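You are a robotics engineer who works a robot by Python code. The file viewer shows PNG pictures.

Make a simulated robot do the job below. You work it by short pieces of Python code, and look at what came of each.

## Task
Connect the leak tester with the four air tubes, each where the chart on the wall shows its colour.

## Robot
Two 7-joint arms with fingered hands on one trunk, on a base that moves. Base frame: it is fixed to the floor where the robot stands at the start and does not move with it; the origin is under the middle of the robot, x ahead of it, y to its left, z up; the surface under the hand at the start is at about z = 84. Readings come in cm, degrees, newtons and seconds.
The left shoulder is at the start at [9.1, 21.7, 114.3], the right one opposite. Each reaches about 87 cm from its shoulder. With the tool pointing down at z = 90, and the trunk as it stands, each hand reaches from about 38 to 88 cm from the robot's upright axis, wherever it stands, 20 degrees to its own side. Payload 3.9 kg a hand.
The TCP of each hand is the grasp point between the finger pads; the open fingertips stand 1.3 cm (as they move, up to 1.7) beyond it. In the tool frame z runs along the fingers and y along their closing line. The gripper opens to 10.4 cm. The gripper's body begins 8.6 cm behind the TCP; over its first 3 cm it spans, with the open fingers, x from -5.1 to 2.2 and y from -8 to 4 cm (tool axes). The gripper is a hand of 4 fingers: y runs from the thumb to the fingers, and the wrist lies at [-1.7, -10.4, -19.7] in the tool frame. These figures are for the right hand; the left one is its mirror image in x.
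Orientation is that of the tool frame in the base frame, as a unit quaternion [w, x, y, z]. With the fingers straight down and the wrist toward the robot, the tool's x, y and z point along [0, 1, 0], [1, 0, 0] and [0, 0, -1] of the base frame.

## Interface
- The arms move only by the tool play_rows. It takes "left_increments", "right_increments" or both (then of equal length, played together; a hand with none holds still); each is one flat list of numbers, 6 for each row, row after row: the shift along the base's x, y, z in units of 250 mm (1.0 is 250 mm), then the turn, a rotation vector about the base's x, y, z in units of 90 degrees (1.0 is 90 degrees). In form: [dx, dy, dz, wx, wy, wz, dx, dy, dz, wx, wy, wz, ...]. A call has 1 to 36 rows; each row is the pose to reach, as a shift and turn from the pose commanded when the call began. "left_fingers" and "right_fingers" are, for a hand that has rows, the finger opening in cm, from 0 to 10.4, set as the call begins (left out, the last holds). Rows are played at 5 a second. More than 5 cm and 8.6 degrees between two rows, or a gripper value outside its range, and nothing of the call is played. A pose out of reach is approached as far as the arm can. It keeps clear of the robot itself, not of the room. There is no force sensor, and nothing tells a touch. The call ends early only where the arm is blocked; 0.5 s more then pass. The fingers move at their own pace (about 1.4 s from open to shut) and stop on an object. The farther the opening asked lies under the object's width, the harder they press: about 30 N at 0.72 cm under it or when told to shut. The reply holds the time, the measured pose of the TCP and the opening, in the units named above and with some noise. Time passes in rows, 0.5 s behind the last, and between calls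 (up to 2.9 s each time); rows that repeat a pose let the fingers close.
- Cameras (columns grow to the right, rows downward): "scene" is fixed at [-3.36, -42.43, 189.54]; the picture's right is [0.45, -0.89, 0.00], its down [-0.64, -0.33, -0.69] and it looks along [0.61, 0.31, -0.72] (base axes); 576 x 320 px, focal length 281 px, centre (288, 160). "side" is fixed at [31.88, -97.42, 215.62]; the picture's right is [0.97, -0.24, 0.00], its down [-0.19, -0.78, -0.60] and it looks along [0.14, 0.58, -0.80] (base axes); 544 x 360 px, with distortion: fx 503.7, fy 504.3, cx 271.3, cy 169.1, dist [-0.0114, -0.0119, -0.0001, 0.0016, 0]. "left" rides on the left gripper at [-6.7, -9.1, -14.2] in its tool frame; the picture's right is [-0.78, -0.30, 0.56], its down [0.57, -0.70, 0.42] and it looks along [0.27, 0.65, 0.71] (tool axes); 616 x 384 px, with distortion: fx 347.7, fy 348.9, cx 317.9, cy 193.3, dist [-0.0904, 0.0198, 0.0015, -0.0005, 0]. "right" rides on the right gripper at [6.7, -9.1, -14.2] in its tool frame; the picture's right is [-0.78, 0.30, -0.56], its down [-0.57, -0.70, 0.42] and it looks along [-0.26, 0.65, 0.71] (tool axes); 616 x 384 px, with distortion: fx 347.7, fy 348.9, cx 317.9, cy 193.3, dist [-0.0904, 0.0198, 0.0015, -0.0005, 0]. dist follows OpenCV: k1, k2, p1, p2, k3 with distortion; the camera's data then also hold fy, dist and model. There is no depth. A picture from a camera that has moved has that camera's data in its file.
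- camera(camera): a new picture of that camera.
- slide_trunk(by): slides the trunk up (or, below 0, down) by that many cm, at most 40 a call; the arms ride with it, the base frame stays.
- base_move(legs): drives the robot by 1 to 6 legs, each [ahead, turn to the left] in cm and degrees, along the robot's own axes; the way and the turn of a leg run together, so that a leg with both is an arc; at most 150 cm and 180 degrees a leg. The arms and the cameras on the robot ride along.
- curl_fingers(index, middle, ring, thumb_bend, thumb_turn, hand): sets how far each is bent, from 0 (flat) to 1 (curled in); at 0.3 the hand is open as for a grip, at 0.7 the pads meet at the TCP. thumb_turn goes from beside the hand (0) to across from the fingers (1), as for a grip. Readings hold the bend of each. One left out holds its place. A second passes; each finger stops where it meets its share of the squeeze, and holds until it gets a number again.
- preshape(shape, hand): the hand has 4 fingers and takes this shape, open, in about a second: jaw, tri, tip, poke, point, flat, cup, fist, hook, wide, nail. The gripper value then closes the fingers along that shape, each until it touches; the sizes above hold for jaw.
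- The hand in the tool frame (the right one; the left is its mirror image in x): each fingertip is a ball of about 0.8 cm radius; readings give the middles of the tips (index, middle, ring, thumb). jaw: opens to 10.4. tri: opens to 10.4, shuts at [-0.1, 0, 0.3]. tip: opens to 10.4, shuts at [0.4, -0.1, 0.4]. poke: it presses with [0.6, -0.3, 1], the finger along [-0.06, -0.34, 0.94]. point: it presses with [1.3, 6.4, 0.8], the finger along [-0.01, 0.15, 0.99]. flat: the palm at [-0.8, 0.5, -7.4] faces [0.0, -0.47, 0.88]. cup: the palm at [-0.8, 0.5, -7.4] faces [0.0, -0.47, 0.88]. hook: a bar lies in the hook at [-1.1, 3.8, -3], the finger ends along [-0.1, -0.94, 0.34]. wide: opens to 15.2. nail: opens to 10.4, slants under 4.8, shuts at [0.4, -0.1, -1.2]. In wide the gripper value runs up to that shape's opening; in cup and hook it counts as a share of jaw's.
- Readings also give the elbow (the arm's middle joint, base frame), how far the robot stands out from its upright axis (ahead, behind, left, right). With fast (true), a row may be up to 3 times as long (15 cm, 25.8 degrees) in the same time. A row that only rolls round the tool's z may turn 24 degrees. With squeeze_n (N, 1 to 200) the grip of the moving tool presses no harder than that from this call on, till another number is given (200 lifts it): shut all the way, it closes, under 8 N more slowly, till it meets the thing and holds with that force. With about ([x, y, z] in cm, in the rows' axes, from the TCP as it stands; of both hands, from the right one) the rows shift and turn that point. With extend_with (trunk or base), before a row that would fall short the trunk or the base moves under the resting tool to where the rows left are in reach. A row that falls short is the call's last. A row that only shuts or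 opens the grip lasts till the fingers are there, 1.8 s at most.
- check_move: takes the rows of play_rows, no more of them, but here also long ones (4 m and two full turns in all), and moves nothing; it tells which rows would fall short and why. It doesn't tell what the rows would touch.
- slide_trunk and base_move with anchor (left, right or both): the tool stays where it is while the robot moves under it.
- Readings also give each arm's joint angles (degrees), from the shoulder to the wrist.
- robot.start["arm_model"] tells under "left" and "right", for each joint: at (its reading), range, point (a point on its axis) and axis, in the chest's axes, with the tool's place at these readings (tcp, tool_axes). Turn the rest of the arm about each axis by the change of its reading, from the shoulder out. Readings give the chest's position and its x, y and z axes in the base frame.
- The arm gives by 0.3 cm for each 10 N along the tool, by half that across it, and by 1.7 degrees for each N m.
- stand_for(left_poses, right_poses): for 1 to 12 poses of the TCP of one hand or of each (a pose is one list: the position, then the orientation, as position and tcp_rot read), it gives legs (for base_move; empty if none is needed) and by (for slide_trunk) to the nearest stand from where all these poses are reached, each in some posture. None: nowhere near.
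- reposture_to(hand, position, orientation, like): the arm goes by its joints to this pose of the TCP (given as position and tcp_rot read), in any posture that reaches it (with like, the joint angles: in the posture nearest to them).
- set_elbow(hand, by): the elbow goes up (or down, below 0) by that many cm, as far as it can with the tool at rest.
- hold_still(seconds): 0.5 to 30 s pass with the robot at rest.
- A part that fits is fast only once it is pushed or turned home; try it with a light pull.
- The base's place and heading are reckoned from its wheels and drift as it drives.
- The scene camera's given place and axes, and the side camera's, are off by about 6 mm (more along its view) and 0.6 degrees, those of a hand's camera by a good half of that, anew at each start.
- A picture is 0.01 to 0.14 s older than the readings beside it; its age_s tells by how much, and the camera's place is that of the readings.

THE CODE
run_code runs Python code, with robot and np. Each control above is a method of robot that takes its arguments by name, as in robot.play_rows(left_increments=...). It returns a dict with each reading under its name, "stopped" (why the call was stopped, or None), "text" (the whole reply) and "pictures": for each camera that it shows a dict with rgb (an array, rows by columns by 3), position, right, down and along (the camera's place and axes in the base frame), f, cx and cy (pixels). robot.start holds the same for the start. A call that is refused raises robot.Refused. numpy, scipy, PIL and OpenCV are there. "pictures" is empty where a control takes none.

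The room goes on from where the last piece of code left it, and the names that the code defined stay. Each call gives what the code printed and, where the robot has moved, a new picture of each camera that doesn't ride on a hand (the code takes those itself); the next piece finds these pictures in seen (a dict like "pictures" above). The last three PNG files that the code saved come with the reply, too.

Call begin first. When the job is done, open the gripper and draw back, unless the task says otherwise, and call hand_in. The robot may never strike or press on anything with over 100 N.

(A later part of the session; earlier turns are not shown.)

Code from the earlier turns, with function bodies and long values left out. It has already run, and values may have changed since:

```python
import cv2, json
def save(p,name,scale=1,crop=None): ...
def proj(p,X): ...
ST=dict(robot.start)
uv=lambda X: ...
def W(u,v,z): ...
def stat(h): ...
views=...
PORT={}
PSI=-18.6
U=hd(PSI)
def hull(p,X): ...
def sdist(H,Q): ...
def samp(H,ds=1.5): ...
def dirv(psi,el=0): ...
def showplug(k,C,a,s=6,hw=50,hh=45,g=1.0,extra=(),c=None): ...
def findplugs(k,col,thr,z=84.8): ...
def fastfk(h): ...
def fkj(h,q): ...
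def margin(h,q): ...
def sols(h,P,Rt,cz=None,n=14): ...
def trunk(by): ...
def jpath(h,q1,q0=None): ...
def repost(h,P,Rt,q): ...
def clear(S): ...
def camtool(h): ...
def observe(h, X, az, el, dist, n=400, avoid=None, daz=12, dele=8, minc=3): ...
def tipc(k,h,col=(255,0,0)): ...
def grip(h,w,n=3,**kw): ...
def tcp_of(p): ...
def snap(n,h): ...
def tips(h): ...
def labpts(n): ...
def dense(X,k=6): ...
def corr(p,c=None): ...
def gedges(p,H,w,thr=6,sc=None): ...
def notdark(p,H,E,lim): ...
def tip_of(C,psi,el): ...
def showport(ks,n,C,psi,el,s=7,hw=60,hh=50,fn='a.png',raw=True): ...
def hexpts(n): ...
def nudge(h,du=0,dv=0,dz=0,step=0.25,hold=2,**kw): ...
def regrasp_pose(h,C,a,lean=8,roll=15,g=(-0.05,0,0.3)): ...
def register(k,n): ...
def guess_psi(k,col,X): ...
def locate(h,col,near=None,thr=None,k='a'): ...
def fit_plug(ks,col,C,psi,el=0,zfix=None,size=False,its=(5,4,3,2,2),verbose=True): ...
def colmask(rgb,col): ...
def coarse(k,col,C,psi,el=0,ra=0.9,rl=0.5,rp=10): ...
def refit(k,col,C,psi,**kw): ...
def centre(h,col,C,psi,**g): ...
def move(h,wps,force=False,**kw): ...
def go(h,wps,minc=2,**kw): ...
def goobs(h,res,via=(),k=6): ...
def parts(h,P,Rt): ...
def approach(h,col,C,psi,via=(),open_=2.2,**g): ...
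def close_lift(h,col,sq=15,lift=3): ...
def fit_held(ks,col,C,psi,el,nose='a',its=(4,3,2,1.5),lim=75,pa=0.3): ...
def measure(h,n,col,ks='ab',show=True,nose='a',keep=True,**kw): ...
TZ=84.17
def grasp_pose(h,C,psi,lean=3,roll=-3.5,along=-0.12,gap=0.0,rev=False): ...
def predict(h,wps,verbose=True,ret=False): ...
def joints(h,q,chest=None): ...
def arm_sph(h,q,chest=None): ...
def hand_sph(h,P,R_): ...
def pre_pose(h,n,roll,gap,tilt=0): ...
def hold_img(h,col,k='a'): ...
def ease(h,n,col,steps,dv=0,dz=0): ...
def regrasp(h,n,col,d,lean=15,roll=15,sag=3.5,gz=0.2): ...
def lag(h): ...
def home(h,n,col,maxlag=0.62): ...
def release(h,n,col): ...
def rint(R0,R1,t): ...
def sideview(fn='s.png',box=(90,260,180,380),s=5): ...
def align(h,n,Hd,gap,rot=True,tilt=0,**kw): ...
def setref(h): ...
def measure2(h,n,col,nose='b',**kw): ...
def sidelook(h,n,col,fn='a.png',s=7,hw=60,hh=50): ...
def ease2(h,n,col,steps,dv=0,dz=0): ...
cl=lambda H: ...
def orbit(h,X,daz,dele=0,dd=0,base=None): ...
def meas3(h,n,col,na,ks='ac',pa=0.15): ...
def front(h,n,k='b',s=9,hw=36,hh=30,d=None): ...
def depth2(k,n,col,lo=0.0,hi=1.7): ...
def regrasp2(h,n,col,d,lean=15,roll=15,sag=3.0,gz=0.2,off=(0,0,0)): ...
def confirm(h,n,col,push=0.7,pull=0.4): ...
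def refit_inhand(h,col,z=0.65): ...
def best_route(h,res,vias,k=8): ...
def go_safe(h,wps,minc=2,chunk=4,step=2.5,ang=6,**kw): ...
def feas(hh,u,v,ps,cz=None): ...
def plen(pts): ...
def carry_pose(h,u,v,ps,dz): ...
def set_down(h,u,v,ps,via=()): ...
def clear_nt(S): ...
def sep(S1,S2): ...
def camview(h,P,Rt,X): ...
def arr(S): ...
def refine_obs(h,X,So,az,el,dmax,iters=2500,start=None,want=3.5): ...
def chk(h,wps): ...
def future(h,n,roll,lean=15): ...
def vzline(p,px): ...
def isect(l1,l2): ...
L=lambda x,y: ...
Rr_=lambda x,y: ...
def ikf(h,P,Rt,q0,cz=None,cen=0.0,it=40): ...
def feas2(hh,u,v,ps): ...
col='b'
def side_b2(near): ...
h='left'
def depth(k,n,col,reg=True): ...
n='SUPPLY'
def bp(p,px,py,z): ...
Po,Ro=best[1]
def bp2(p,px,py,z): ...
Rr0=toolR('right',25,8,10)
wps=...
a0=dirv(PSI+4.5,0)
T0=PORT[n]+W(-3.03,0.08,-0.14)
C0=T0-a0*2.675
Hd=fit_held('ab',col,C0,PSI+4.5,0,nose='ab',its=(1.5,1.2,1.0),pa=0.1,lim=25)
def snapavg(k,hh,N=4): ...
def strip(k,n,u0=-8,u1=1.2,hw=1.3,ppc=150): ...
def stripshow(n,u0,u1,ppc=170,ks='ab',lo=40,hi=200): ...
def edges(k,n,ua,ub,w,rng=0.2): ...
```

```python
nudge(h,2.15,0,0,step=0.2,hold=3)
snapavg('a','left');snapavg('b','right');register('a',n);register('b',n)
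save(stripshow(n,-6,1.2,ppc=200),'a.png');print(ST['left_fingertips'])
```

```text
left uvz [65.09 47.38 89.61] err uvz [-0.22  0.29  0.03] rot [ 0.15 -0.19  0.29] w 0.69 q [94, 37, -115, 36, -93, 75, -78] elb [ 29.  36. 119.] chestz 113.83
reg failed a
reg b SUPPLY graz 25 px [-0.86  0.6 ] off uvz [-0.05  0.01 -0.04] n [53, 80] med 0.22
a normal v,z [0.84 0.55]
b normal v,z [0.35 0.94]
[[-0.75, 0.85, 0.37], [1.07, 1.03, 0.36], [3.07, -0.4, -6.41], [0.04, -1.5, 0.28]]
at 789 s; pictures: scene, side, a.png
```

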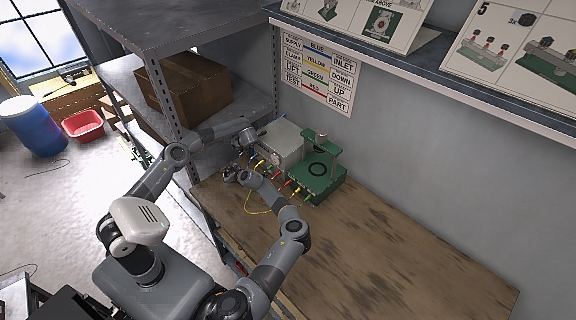

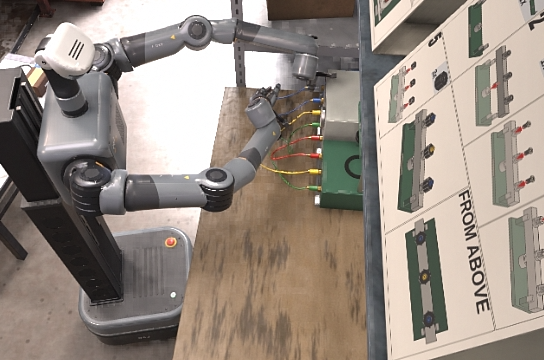

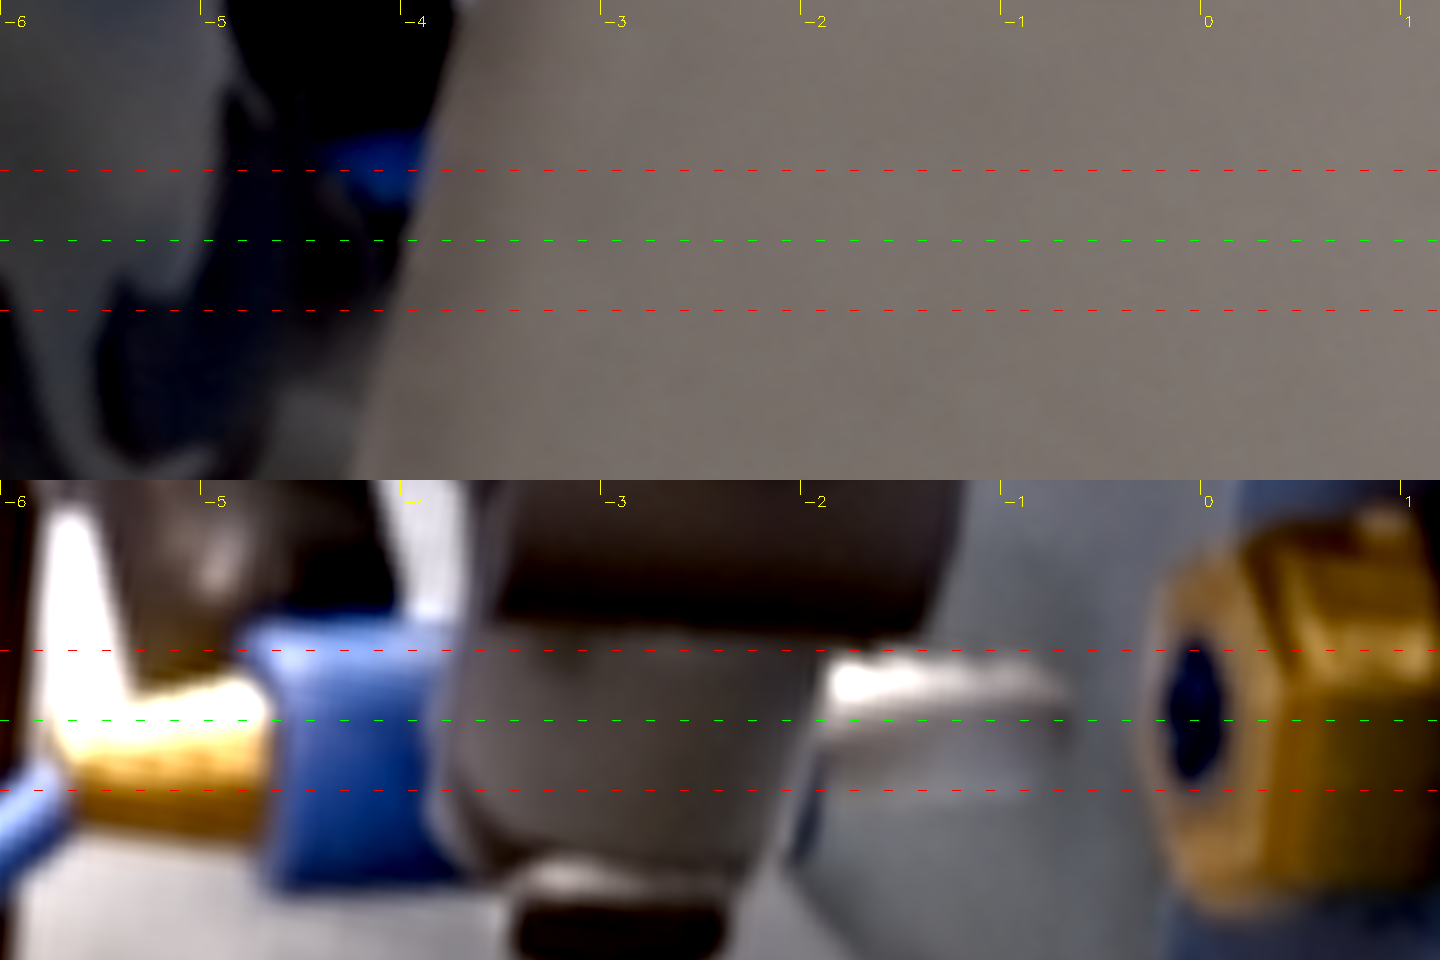

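```python
def norm_pts(p,q):
    K=np.array([[p['f'],0,p['cx']],[0,p['fy'],p['cy']],[0,0,1.]])
    xy=cv2.undistortPoints(np.asarray(q,float).reshape(-1,1,2),K,np.array(p['dist'],float)).reshape(-1,2)
    r=np.c_[xy,np.ones(len(xy))];return r/np.linalg.norm(r,axis=1)[:,None]
from scipy.ndimage import map_coordinates
def edge_plane(k='a',xs=np.arange(178,240,1.0)):
    p=corr(views[k]);g=views[k]['f32'].mean(2)
    L=np.array(proj(p,np.array([W(u,50.15,TZ) for u in np.arange(44,66,0.25)])))
    o=np.argsort(L[:,0]);y0=np.interp(xs,L[o,0],L[o,1]);P=[]
    for x,y in zip(xs,y0):
        ys=np.arange(y-7,y+7,0.1);pr=map_coordinates(g,[ys,np.full_like(ys,x)],order=1)
        d=-np.gradient(pr);i=np.argmax(np.convolve(d,np.ones(11),'same'));lo,hi=max(i-25,0),min(i+25,len(ys)-1)
        if pr[lo]-pr[hi]<40: continue
        w=np.clip(d[lo:hi],0,None)**2;P.append((x,(ys[lo:hi]*w).sum()/w.sum()))
    r=norm_pts(p,P);keep=np.ones(len(r),bool)
    for it in range(3):
        nn=np.linalg.svd(r[keep])[2][2];e=r@nn*347;keep=np.abs(e)<max(0.25,2*e[keep].std())
    return nn*np.sign(-nn[1]),keep.sum(),e[keep].std(),np.array(P)
cur=dict(views['a']);e_cur=edge_plane();print(e_cur[:3])
nudge(h,-1.35,0,0,step=0.25);nudge(h,0.25,0,0,step=0.1,hold=3)
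snapavg('a','left');snapavg('b','right');register('a',n);register('b',n)
e_ref=edge_plane();print(e_ref[:3])
save(stripshow(n,-6,1.2,ppc=200),'a.png')
im=np.vstack([cv2.resize(x['rgb'],None,fx=1.6,fy=1.6,interpolation=cv2.INTER_CUBIC) for x in (cur,views['a'])])
for j,e in enumerate((e_cur,e_ref)):
    for x,y in e[3][::4]: cv2.circle(im,(int(x*1.6),int(y*1.6+j*614)),1,(255,0,0),-1)
save(im,'l.png')
```

```text
(array([-0.47, -0.86,  0.2 ]), np.int64(59), np.float64(0.048464855717130086))
left uvz [63.73 47.37 89.67] err uvz [-0.23  0.27  0.09] rot [-0.03  0.12  0.4 ] w 0.69 q [96, 40, -115, 43, -94, 75, -76] elb [ 29.  37. 120.] chestz 113.83
left uvz [64.03 47.32 89.62] err uvz [-0.17  0.22  0.04] rot [-0.05  0.24  0.4 ] w 0.69 q [95, 40, -115, 42, -94, 75, -76] elb [ 29.  37. 120.] chestz 113.83
reg a SUPPLY graz -1 px [-4.98  2.75] off uvz [ 0.29  0.01 -0.02] n [23] med 0.41
reg b SUPPLY graz 25 px [-0.72  0.65] off uvz [-0.04  0.   -0.04] n [52, 80] med 0.22
(array([-0.48, -0.86,  0.19]), np.int64(57), np.float64(0.07089215347093088))
a normal v,z [0.84 0.54]
b normal v,z [0.35 0.94]
at 792 s; pictures: scene, side, a.png, l.png
```

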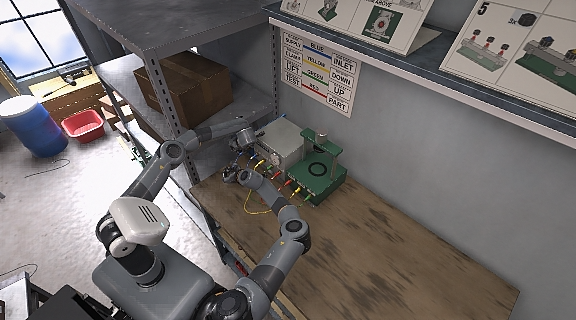

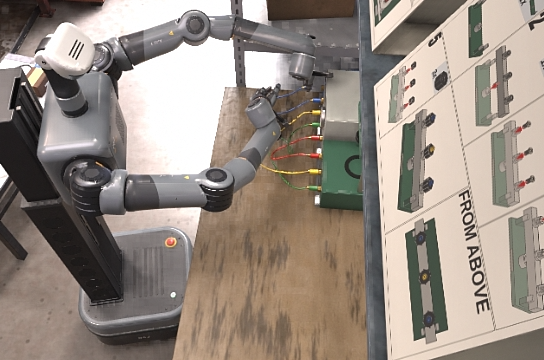

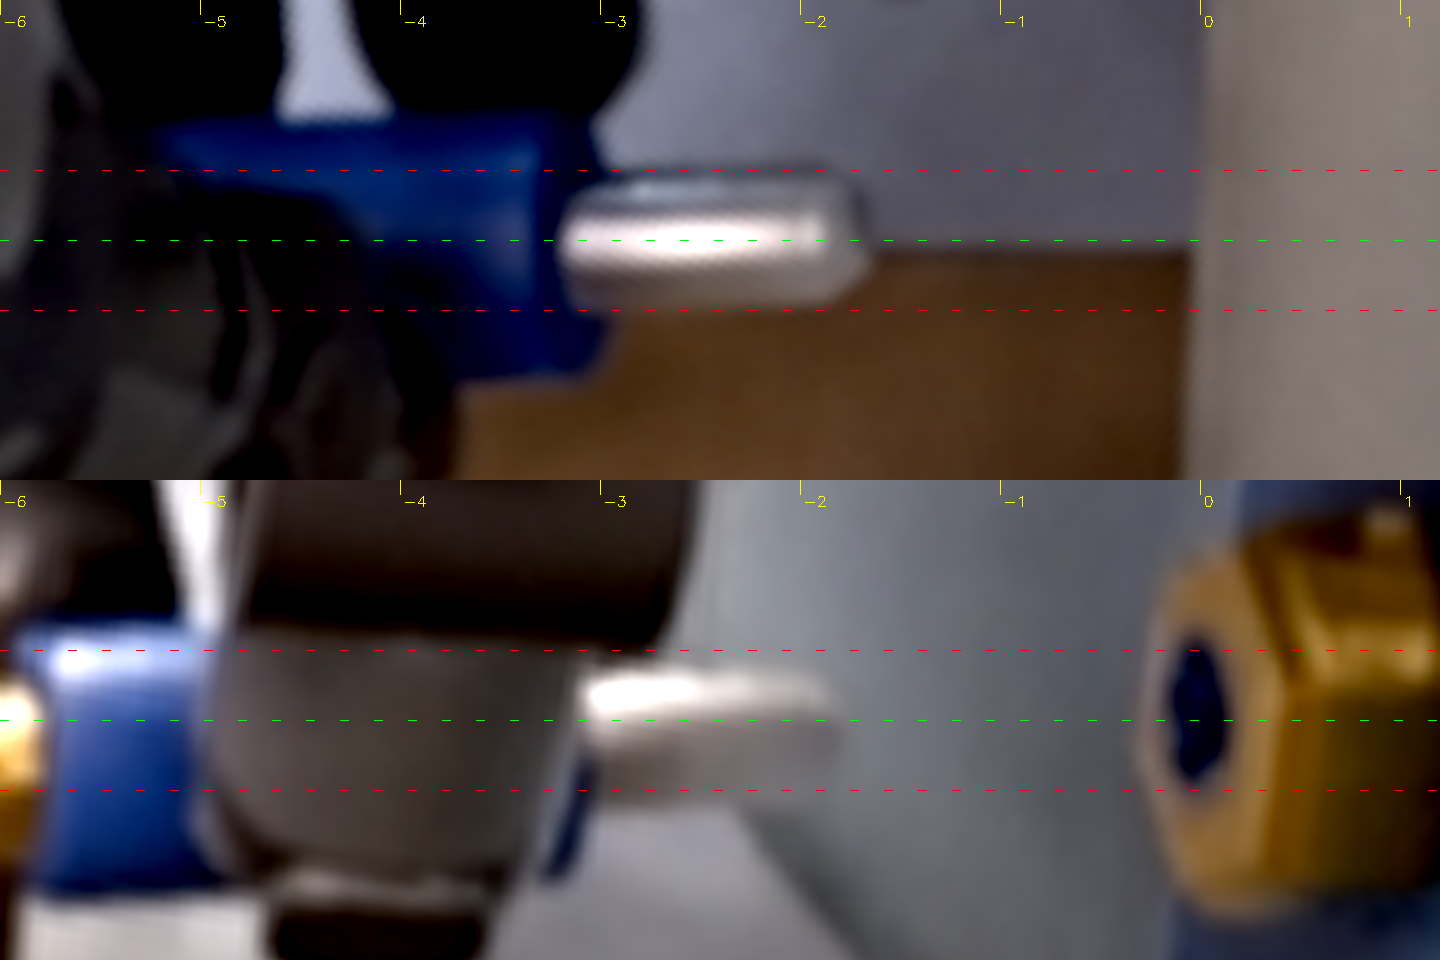

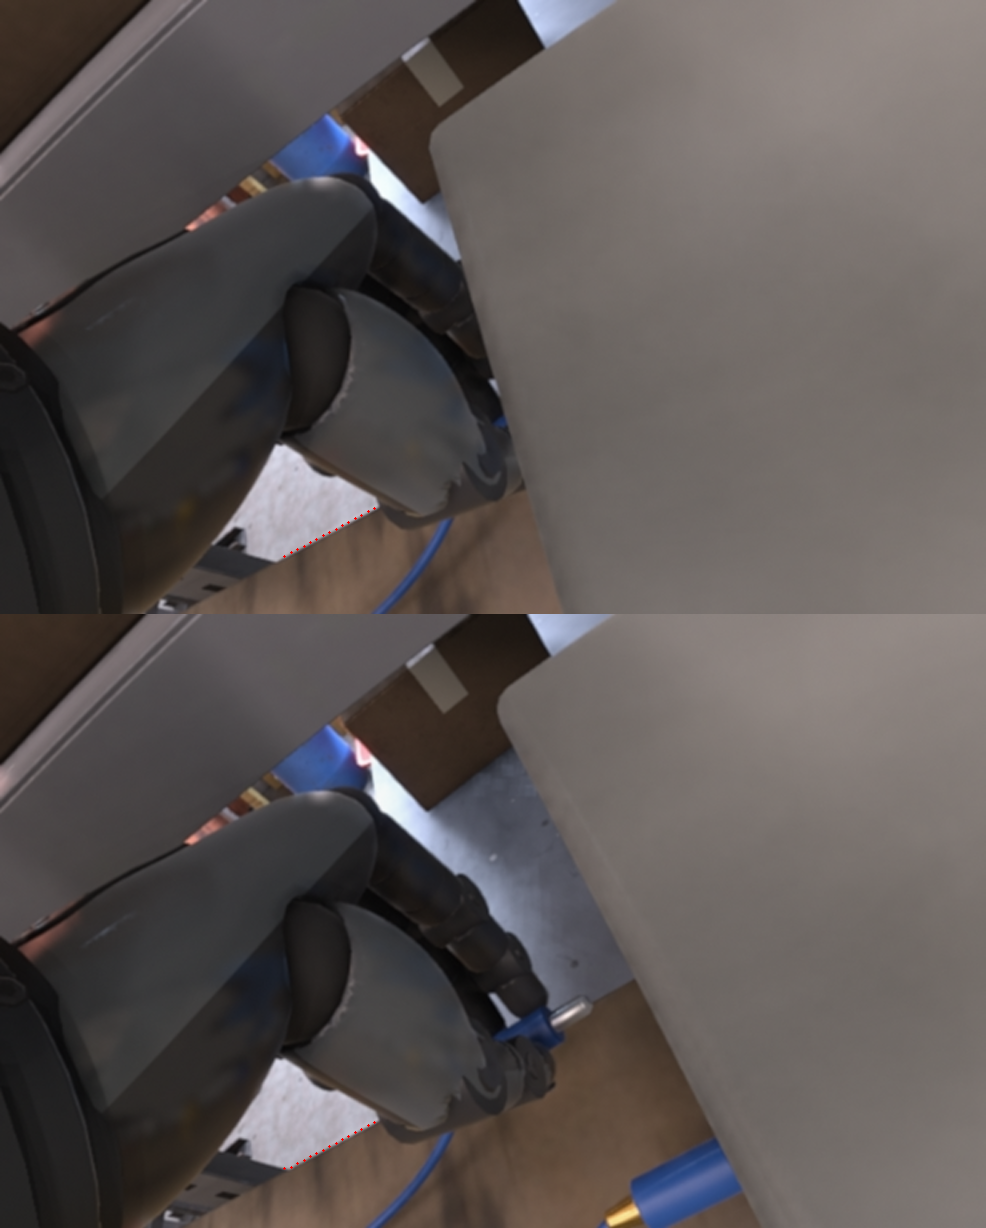

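```python
t_nose=norm_pts(views['a'],[(587/1.6,(1003-614.4)/1.6)])[0]
def off_a(e): return 17.5*(e[0]@t_nose-e_ref[0]@t_nose)+0.085-0.17
print('gap0.8 pose was',off_a(e_cur),'ref',off_a(e_ref))
def look(u0=-5,u1=1.2,ppc=200):
    snapavg('a','left',3);snapavg('b','right',3);register('b',n);e=edge_plane()
    print('a-offset %.3f'%off_a(e),e[1],round(e[2],2),'w',ST['left_gripper_width'],ST['left_fingertips'])
    return stripshow(n,u0,u1,ppc=ppc,ks='b')
out=[]
nudge(h,0.7,0.08,0.02,step=0.1,hold=3);out.append(look())
nudge(h,0.7,0.0,0.0,step=0.1,hold=3);out.append(look())
save(np.vstack(out),'a.png')
```

```text
gap0.8 pose was -0.039503062515941406 ref -0.085
left uvz [64.76 47.47 89.65] err uvz [-0.14  0.29  0.05] rot [-0.05  0.24  0.4 ] w 0.69 q [94, 38, -115, 38, -93, 75, -78] elb [ 29.  37. 119.] chestz 113.83
reg b SUPPLY graz 25 px [-1.05  0.52] off uvz [-0.06  0.01 -0.03] n [54, 80] med 0.20
a-offset -0.016 59 0.05 w 0.69 [[-0.75, 0.85, 0.37], [1.07, 1.03, 0.36], [3.07, -0.4, -6.41], [0.04, -1.5, 0.28]]
b normal v,z [0.35 0.94]
left uvz [65.58 47.53 89.73] err uvz [-0.03  0.35  0.13] rot [-0.05  0.24  0.4 ] w 0.69 q [94, 36, -114, 34, -93, 75, -80] elb [ 30.  36. 119.] chestz 113.83
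reg b SUPPLY graz 25 px [-1.14  0.48] off uvz [-0.06  0.02 -0.03] n [54, 79] med 0.20
a-offset 0.024 57 0.1 w 0.69 [[-0.75, 0.85, 0.37], [1.07, 1.03, 0.36], [3.07, -0.4, -6.41], [0.04, -1.5, 0.28]]
b normal v,z [0.35 0.94]
at 796 s; pictures: scene, side, a.png
```

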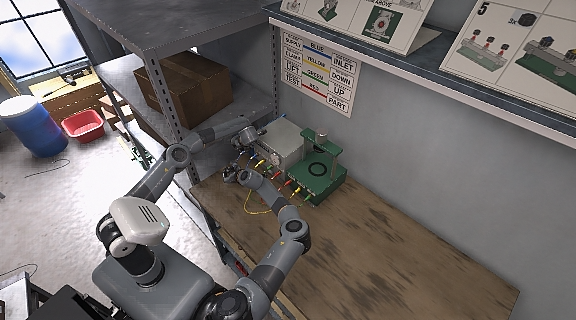

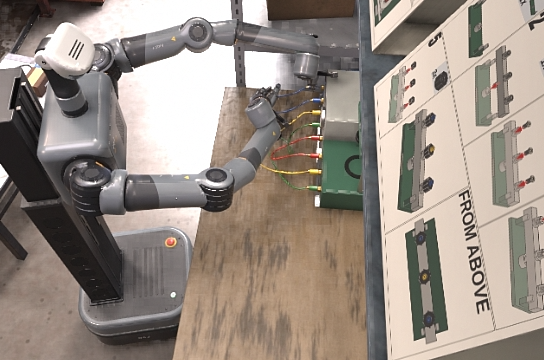

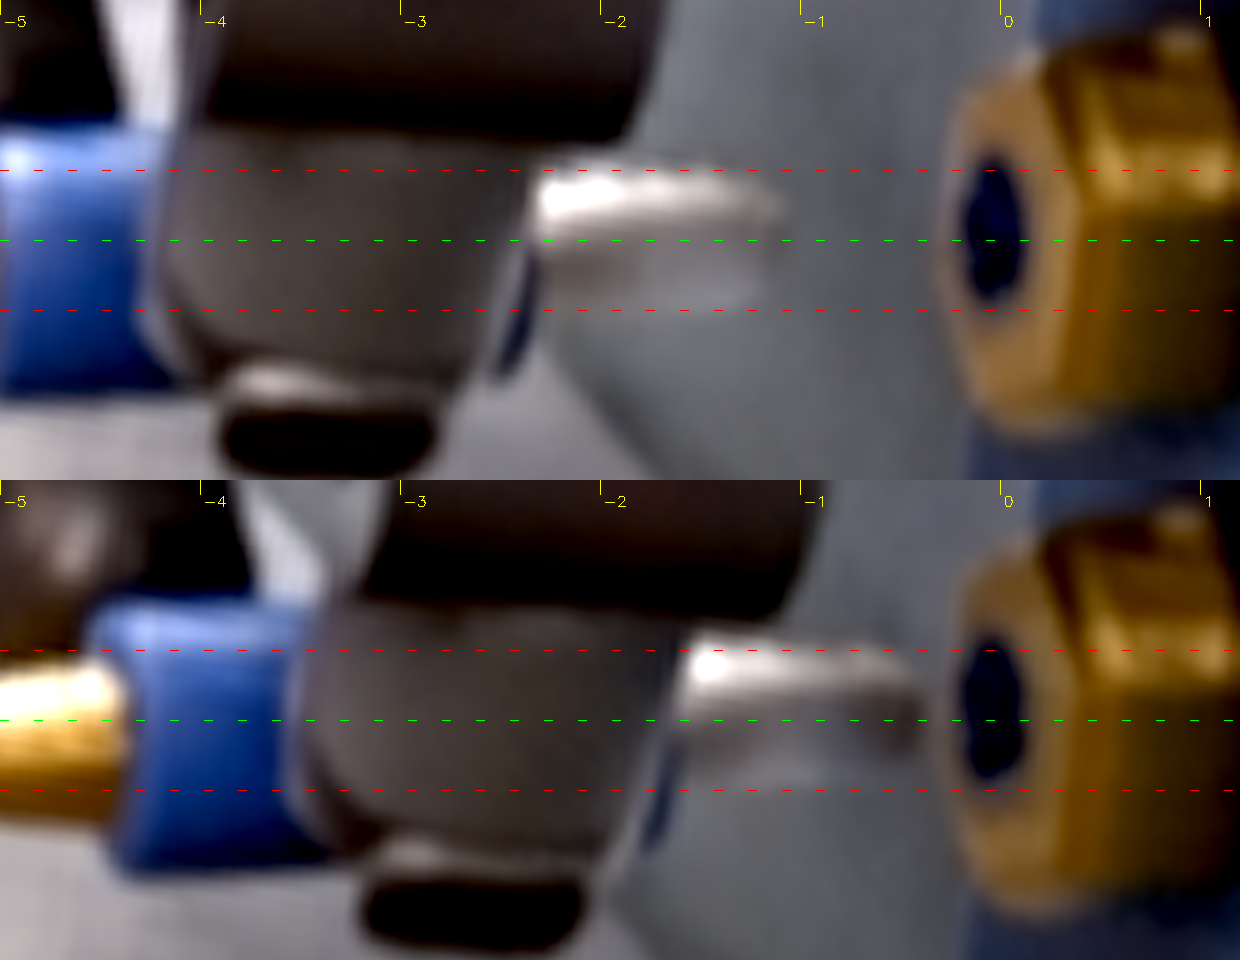

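```python
out=[]
nudge(h,0.15,0.0,-0.07,step=0.05,hold=2);out.append(look())
nudge(h,0.15,0.0,-0.01,step=0.05,hold=2);out.append(look())
save(np.vstack(out),'a.png')
```

```text
left uvz [65.65 47.47 89.68] err uvz [-0.11  0.29  0.15] rot [-0.05  0.24  0.4 ] w 0.69 q [93, 35, -114, 33, -93, 75, -81] elb [ 30.  36. 118.] chestz 113.83
reg b SUPPLY graz 25 px [-1.01  0.57] off uvz [-0.06  0.01 -0.03] n [55, 79] med 0.20
a-offset -0.013 59 0.05 w 0.69 [[-0.75, 0.85, 0.37], [1.07, 1.03, 0.36], [3.07, -0.4, -6.41], [0.04, -1.5, 0.28]]
b normal v,z [0.35 0.94]
left uvz [65.78 47.45 89.49] err uvz [-0.13  0.27 -0.03] rot [-0.05  0.24  0.4 ] w 0.69 q [93, 34, -114, 32, -93, 75, -81] elb [ 30.  35. 118.] chestz 113.83
reg b SUPPLY graz 25 px [-0.85  0.42] off uvz [-0.05  0.01 -0.02] n [55, 81] med 0.19
a-offset -0.045 59 0.06 w 0.69 [[-0.75, 0.85, 0.37], [1.07, 1.03, 0.36], [3.07, -0.4, -6.41], [0.04, -1.5, 0.28]]
b normal v,z [0.35 0.94]
at 799 s; pictures: scene, side, a.png
```

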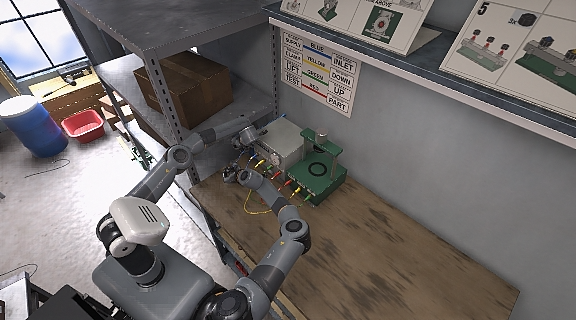

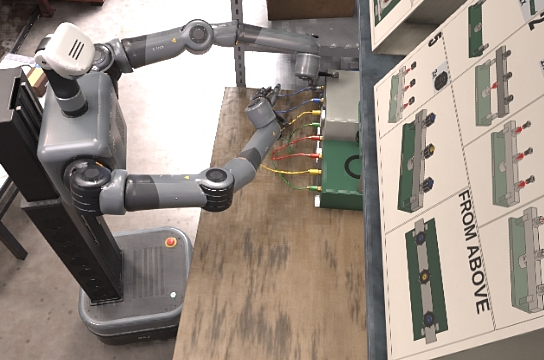

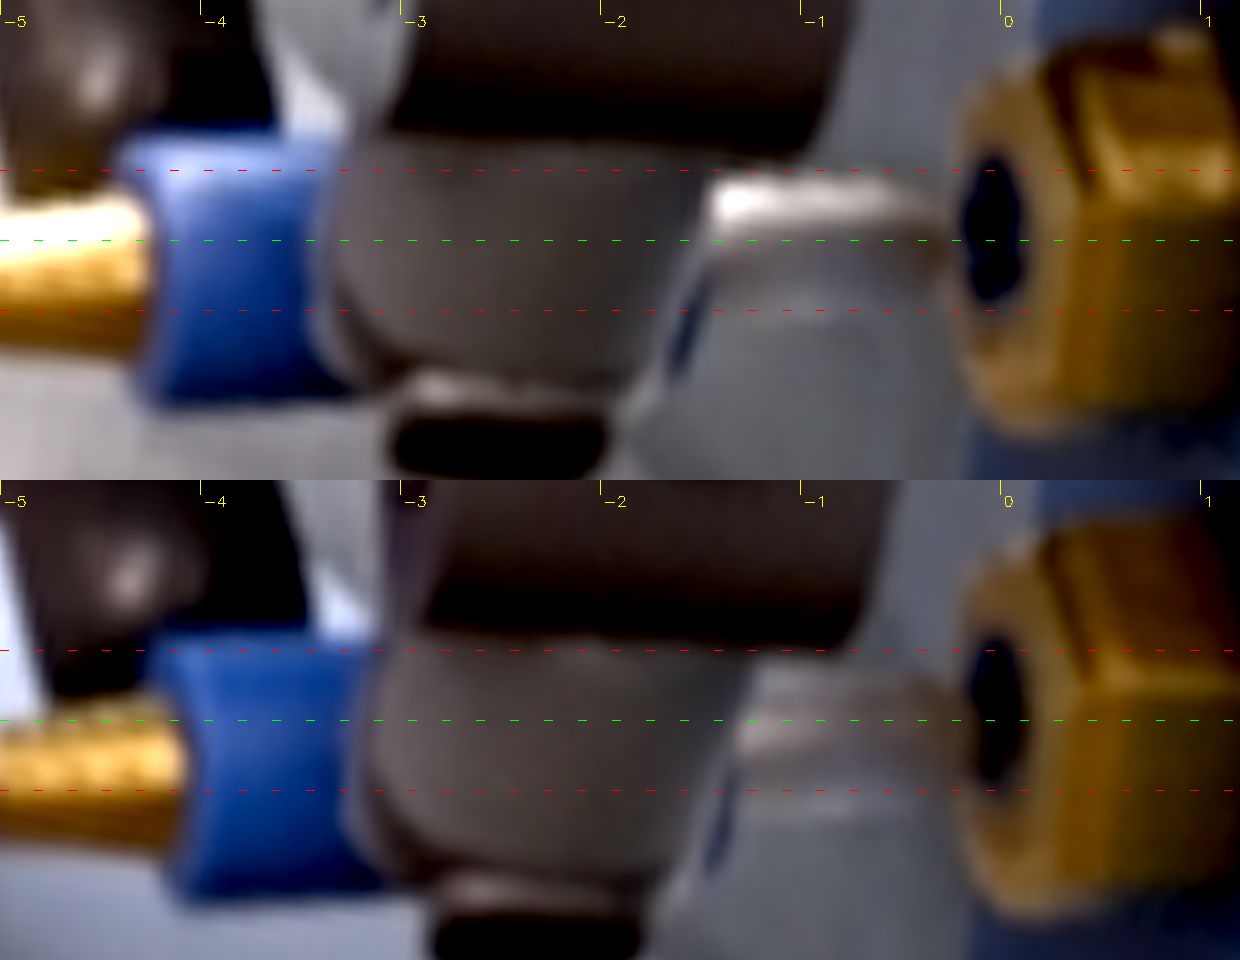

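```python
def rear(k='b'):
    im,us,ys,nr=strip(k,n,-5.5,-2,1.3,100)
    s=im[...,2]-0.5*(im[...,0]+im[...,1]);band=s[(ys<0.1)&(ys>-0.4)].mean(0);mx=band.max();i0=np.argmax(band>mx/2)
    thr=(mx+band[max(i0-25,0)])/2;i0=np.argmax(band>thr)
    pr=im[:,i0+20:i0+55].mean(1);g=np.linalg.norm(np.gradient(pr,axis=0),axis=1);res=[]
    for c in (0.5,-0.88):
        m=np.where(np.abs(ys-c)<0.25)[0];w=g[m]**4;res.append((ys[m]*w).sum()/w.sum())
    return round(float(us[i0]),2),np.round(res,2),round(float(np.mean(res)),3)
print(rear())
out=[]
nudge(h,0.0,0.0,0.08,step=0.03,hold=2);out.append(look());print(rear())
save(np.vstack(out),'a.png')
```

```text
(-5.5, array([ 0.44, -0.7 ]), -0.128)
left uvz [65.94 47.55 89.74] err uvz [0.03 0.38 0.14] rot [-0.05  0.24  0.4 ] w 0.69 q [93, 34, -114, 32, -93, 75, -81] elb [ 30.  35. 118.] chestz 113.83
reg b SUPPLY graz 25 px [-0.77  0.63] off uvz [-0.04  0.01 -0.04] n [53, 80] med 0.20
a-offset 0.025 59 0.05 w 0.69 [[-0.75, 0.85, 0.37], [1.07, 1.03, 0.36], [3.07, -0.4, -6.41], [0.04, -1.5, 0.28]]
b normal v,z [0.35 0.94]
(-3.94, array([ 0.56, -0.8 ]), -0.118)
at 800 s; pictures: scene, side, a.png
```

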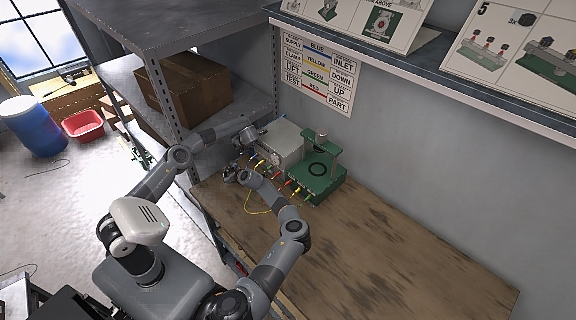

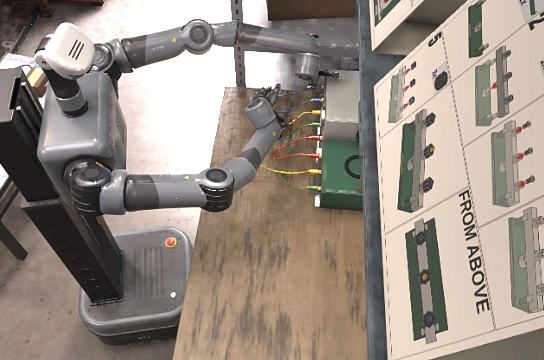

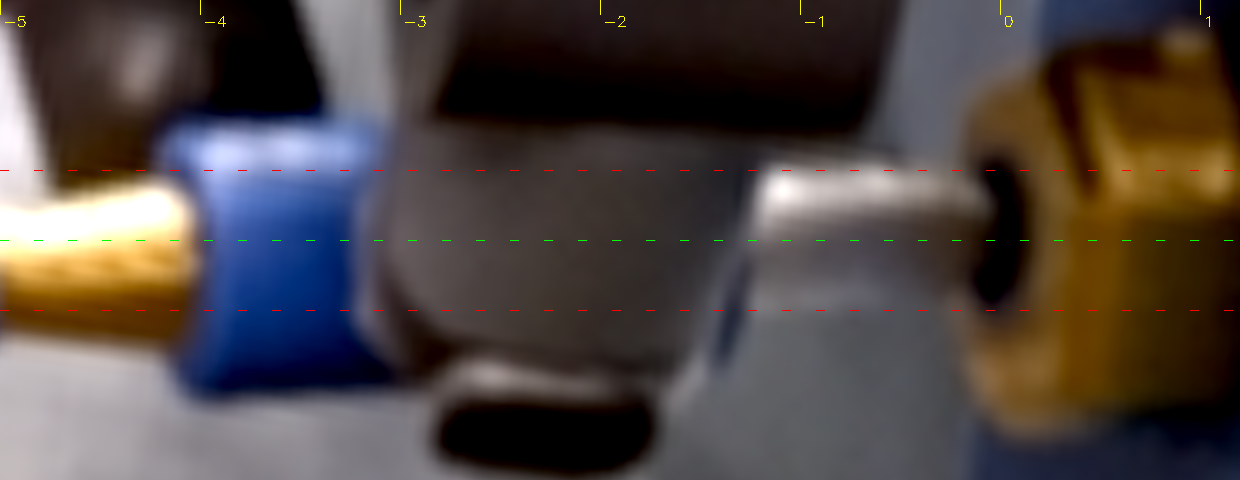

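```python
out=[]
def creep(du,dv=0,dz=0):
    nudge(h,du,dv,dz,step=0.04,hold=1);v=look(-4.8,1.0,170);r=rear();print('rear',r);out.append(v);return r
r=creep(0.1,0,-0.035)
if abs(r[2]+0.16)<0.07 and ST['left_gripper_width']>0.6: r=creep(0.1)
save(np.vstack(out),'a.png')
```

```text
left uvz [65.89 47.33 89.72] err uvz [-0.12  0.15  0.16] rot [-0.05  0.24  0.4 ] w 0.69 q [93, 34, -114, 31, -93, 75, -82] elb [ 30.  35. 118.] chestz 113.83
reg b SUPPLY graz 25 px [-1.1   0.34] off uvz [-0.06  0.02 -0.02] n [54, 80] med 0.21
a-offset -0.020 59 0.05 w 0.69 [[-0.75, 0.85, 0.37], [1.07, 1.03, 0.36], [3.07, -0.4, -6.41], [0.04, -1.5, 0.28]]
b normal v,z [0.35 0.94]
rear (-5.5, array([ 0.48, -0.7 ]), -0.11)
left uvz [65.87 47.33 89.71] err uvz [-0.23  0.16  0.15] rot [-0.05  0.24  0.4 ] w 0.69 q [93, 34, -114, 31, -93, 75, -82] elb [ 30.  35. 118.] chestz 113.83
reg b SUPPLY graz 25 px [-0.96  0.49] off uvz [-0.05  0.01 -0.03] n [56, 78] med 0.20
a-offset -0.024 59 0.05 w 0.69 [[-0.75, 0.85, 0.37], [1.07, 1.03, 0.36], [3.07, -0.4, -6.41], [0.04, -1.5, 0.28]]
b normal v,z [0.35 0.94]
rear (-5.5, array([ 0.49, -0.72]), -0.115)
at 802 s; pictures: scene, side, a.png
```

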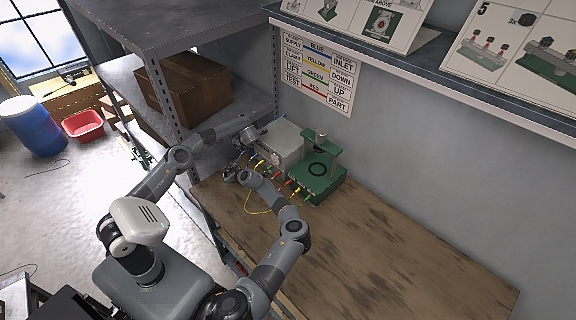

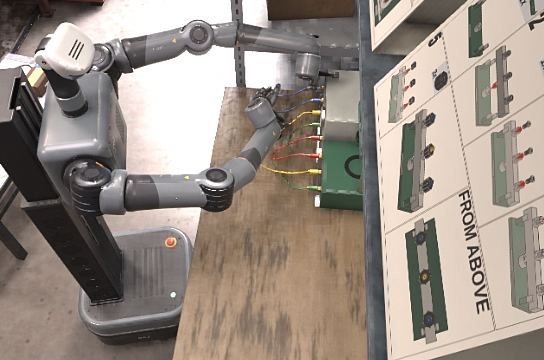

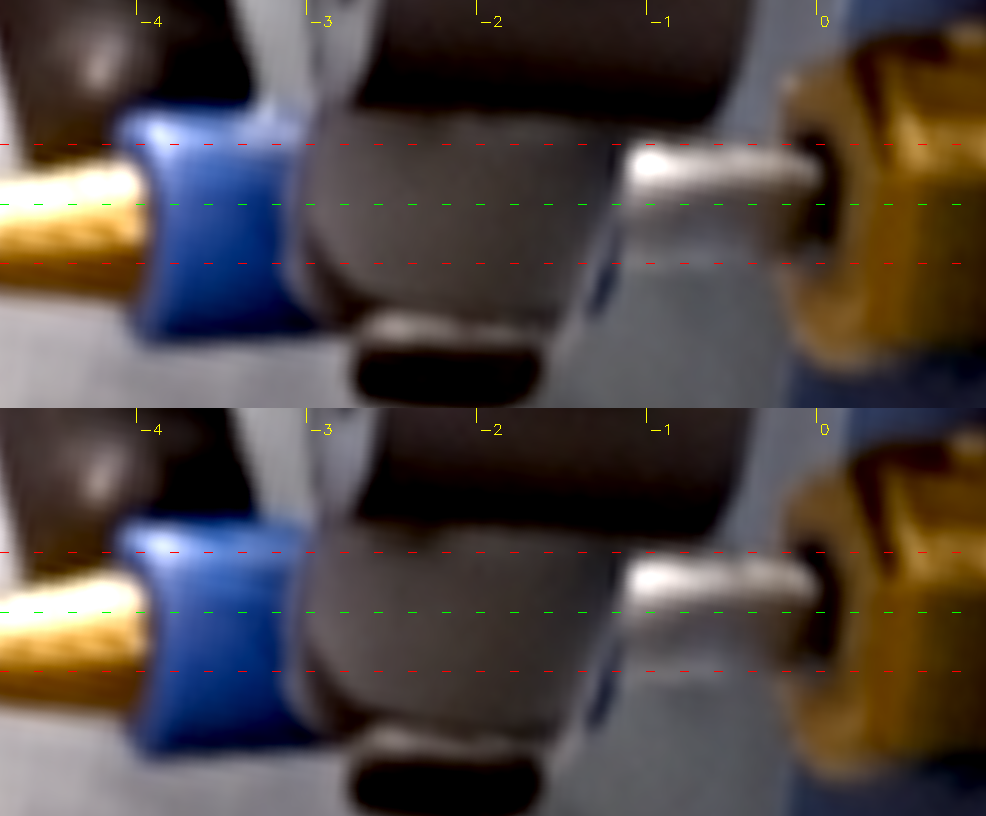

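```python
def rear(k='b'):
    im,us,ys,nr=strip(k,n,-4.6,-1.8,1.3,100)
    s=im[...,2]-im[...,0];band=s[(ys<0.1)&(ys>-0.4)].mean(0);i1=band.argmax();thr=(band[i1]+band[:i1].min())/2
    i0=i1
    while i0>0 and band[i0]>thr: i0-=1
    pr=im[:,i0+15:i0+50].mean(1);g=np.linalg.norm(np.gradient(pr,axis=0),axis=1);res=[]
    for c in (0.5,-0.85):
        m=np.where(np.abs(ys-c)<0.25)[0];w=g[m]**4;res.append((ys[m]*w).sum()/w.sum())
    return round(float(us[i0]),2),np.round(res,2),round(float(np.mean(res)),3)
print(rear())
out=[]
r=creep(0.1)
save(np.vstack(out),'a.png')
```

```text
(-3.93, array([ 0.5 , -0.86]), -0.184)
left uvz [66.07 47.5  89.69] err uvz [-0.14  0.33  0.13] rot [-0.05  0.24  0.4 ] w 0.69 q [93, 34, -114, 30, -92, 75, -82] elb [ 30.  35. 118.] chestz 113.83
reg b SUPPLY graz 25 px [-0.68  0.46] off uvz [-0.04  0.01 -0.03] n [53, 77] med 0.25
a-offset -0.034 59 0.05 w 0.69 [[-0.75, 0.85, 0.37], [1.07, 1.03, 0.36], [3.07, -0.4, -6.41], [0.04, -1.5, 0.28]]
b normal v,z [0.35 0.94]
rear (-3.75, array([ 0.5 , -0.85]), -0.173)
at 803 s; pictures: scene, side, a.png
```

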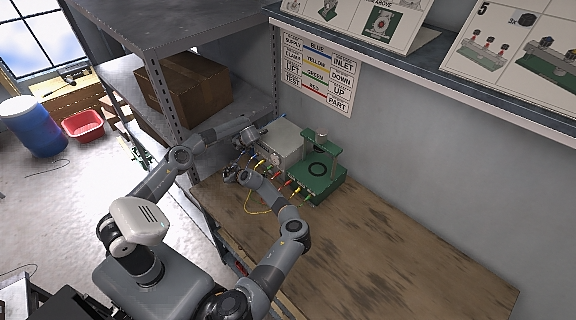

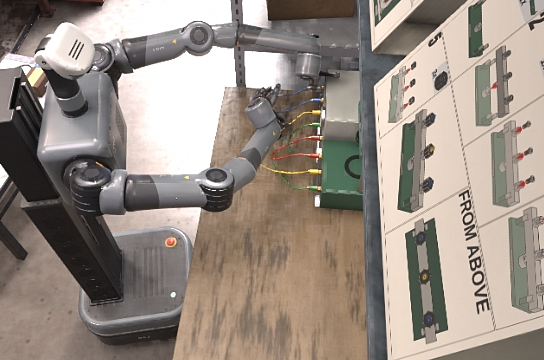

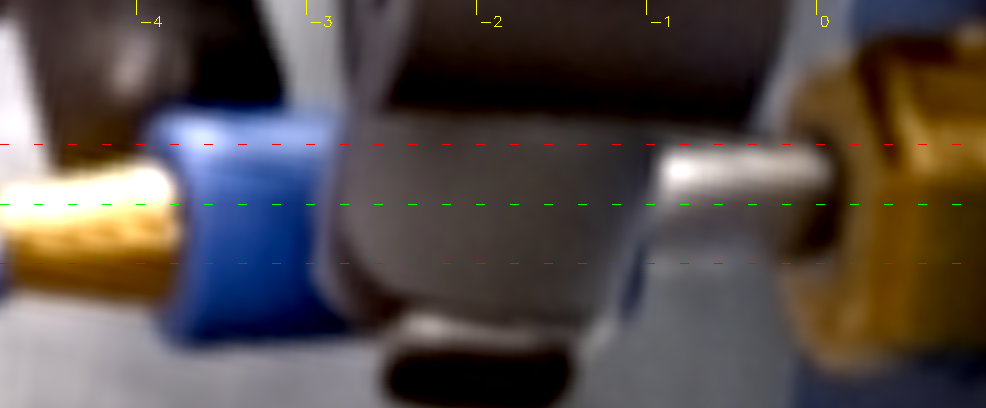

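```python
out=[]
for i in range(3):
    r=creep(0.1,0.01 if i==0 else 0,0)
    if ST['left_gripper_width']<0.62 or not -0.26<r[2]<-0.05: print('stop');break
save(np.vstack(out),'a.png')
```

```text
left uvz [66.11 47.48 89.64] err uvz [-0.2   0.29  0.08] rot [-0.05  0.24  0.4 ] w 0.69 q [92, 33, -114, 29, -92, 75, -82] elb [ 30.  35. 117.] chestz 113.83
reg b SUPPLY graz 25 px [-0.53  0.6 ] off uvz [-0.03  0.   -0.04] n [53, 77] med 0.27
a-offset 0.023 59 0.05 w 0.69 [[-0.75, 0.85, 0.37], [1.07, 1.03, 0.36], [3.07, -0.4, -6.41], [0.04, -1.5, 0.28]]
b normal v,z [0.35 0.94]
rear (-3.74, array([ 0.52, -0.83]), -0.156)
left uvz [66.24 47.52 89.7 ] err uvz [-0.16  0.33  0.14] rot [-0.03  0.12  0.4 ] w 0.69 q [92, 33, -114, 29, -92, 75, -82] elb [ 30.  35. 117.] chestz 113.83
reg b SUPPLY graz 25 px [-0.28  0.76] off uvz [-0.02 -0.01 -0.05] n [60, 80] med 0.21
a-offset -0.014 59 0.06 w 0.69 [[-0.72, 0.87, 0.43], [1.07, 1.03, 0.36], [3.07, -0.4, -6.41], [0.09, -1.45, 0.31]]
b normal v,z [0.35 0.94]
rear (-3.65, array([ 0.45, -0.9 ]), -0.224)
left uvz [66.28 47.56 89.7 ] err uvz [-0.22  0.37  0.14] rot [-0.05  0.24  0.4 ] w 0.69 q [92, 33, -114, 28, -92, 75, -83] elb [ 30.  35. 117.] chestz 113.83
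reg b SUPPLY graz 25 px [-0.3   0.67] off uvz [-0.02 -0.01 -0.04] n [56, 83] med 0.30
a-offset -0.006 59 0.06 w 0.69 [[-0.72, 0.87, 0.43], [1.07, 1.03, 0.36], [3.07, -0.4, -6.41], [0.09, -1.45, 0.31]]
b normal v,z [0.35 0.94]
rear (-3.64, array([ 0.46, -0.89]), -0.216)
at 806 s; pictures: scene, side, a.png
```

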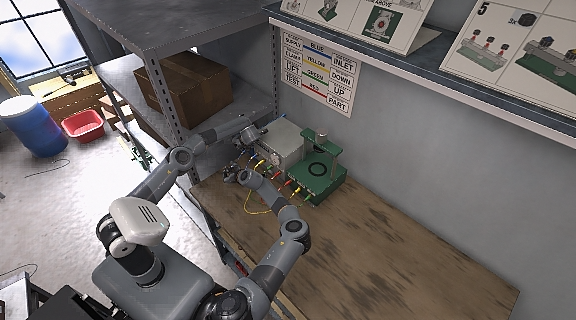

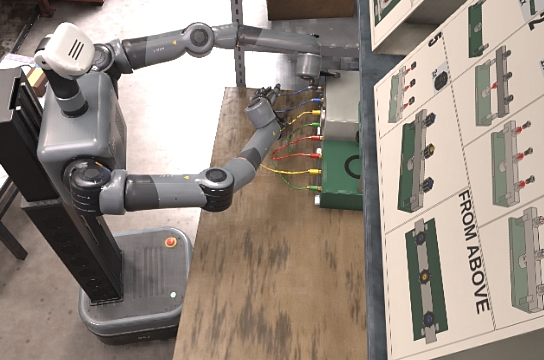

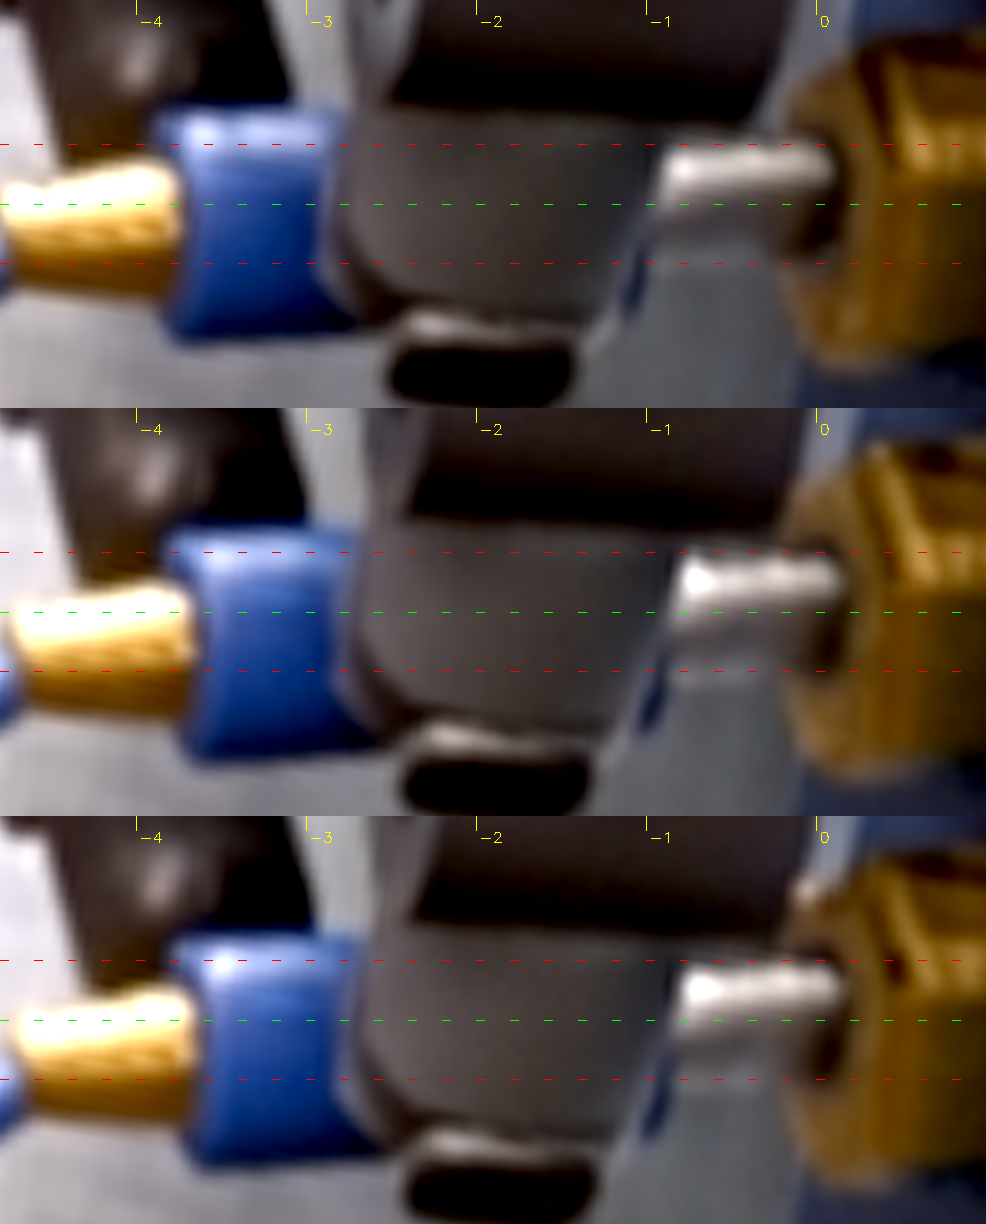

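```python
out=[]
for i,(du,dz) in enumerate([(0.03,0.05),(0.1,0.0)]):
    r=creep(du,0,dz)
    if ST['left_gripper_width']<0.62 or not -0.28<r[2]<-0.03: print('stop');break
save(np.vstack(out),'a.png')
```

```text
left uvz [66.39 47.45 89.69] err uvz [-0.14  0.26  0.08] rot [-0.05  0.24  0.4 ] w 0.71 q [92, 32, -114, 28, -92, 75, -83] elb [ 30.  35. 117.] chestz 113.83
reg b SUPPLY graz 25 px [-0.14  0.78] off uvz [-0.01 -0.01 -0.05] n [54, 85] med 0.21
a-offset 0.019 59 0.06 w 0.71 [[-0.62, 0.78, 0.39], [1.07, 1.03, 0.36], [3.07, -0.4, -6.41], [0.06, -1.45, 0.2]]
b normal v,z [0.35 0.94]
rear (-3.52, array([ 0.53, -0.82]), -0.144)
left uvz [66.35 47.54 89.76] err uvz [-0.28  0.35  0.15] rot [-0.05  0.24  0.4 ] w 0.71 q [92, 32, -114, 27, -92, 75, -83] elb [ 31.  35. 117.] chestz 113.89
reg b SUPPLY graz 25 px [ 0.43 -1.03] off uvz [0.03 0.01 0.06] n [56, 84] med 0.23
a-offset 0.031 58 0.06 w 0.71 [[-0.62, 0.78, 0.39], [1.07, 1.03, 0.36], [3.07, -0.4, -6.41], [0.06, -1.45, 0.2]]
b normal v,z [0.35 0.94]
rear (-3.5, array([ 0.54, -0.81]), -0.133)
at 807 s; pictures: scene, side, a.png
```

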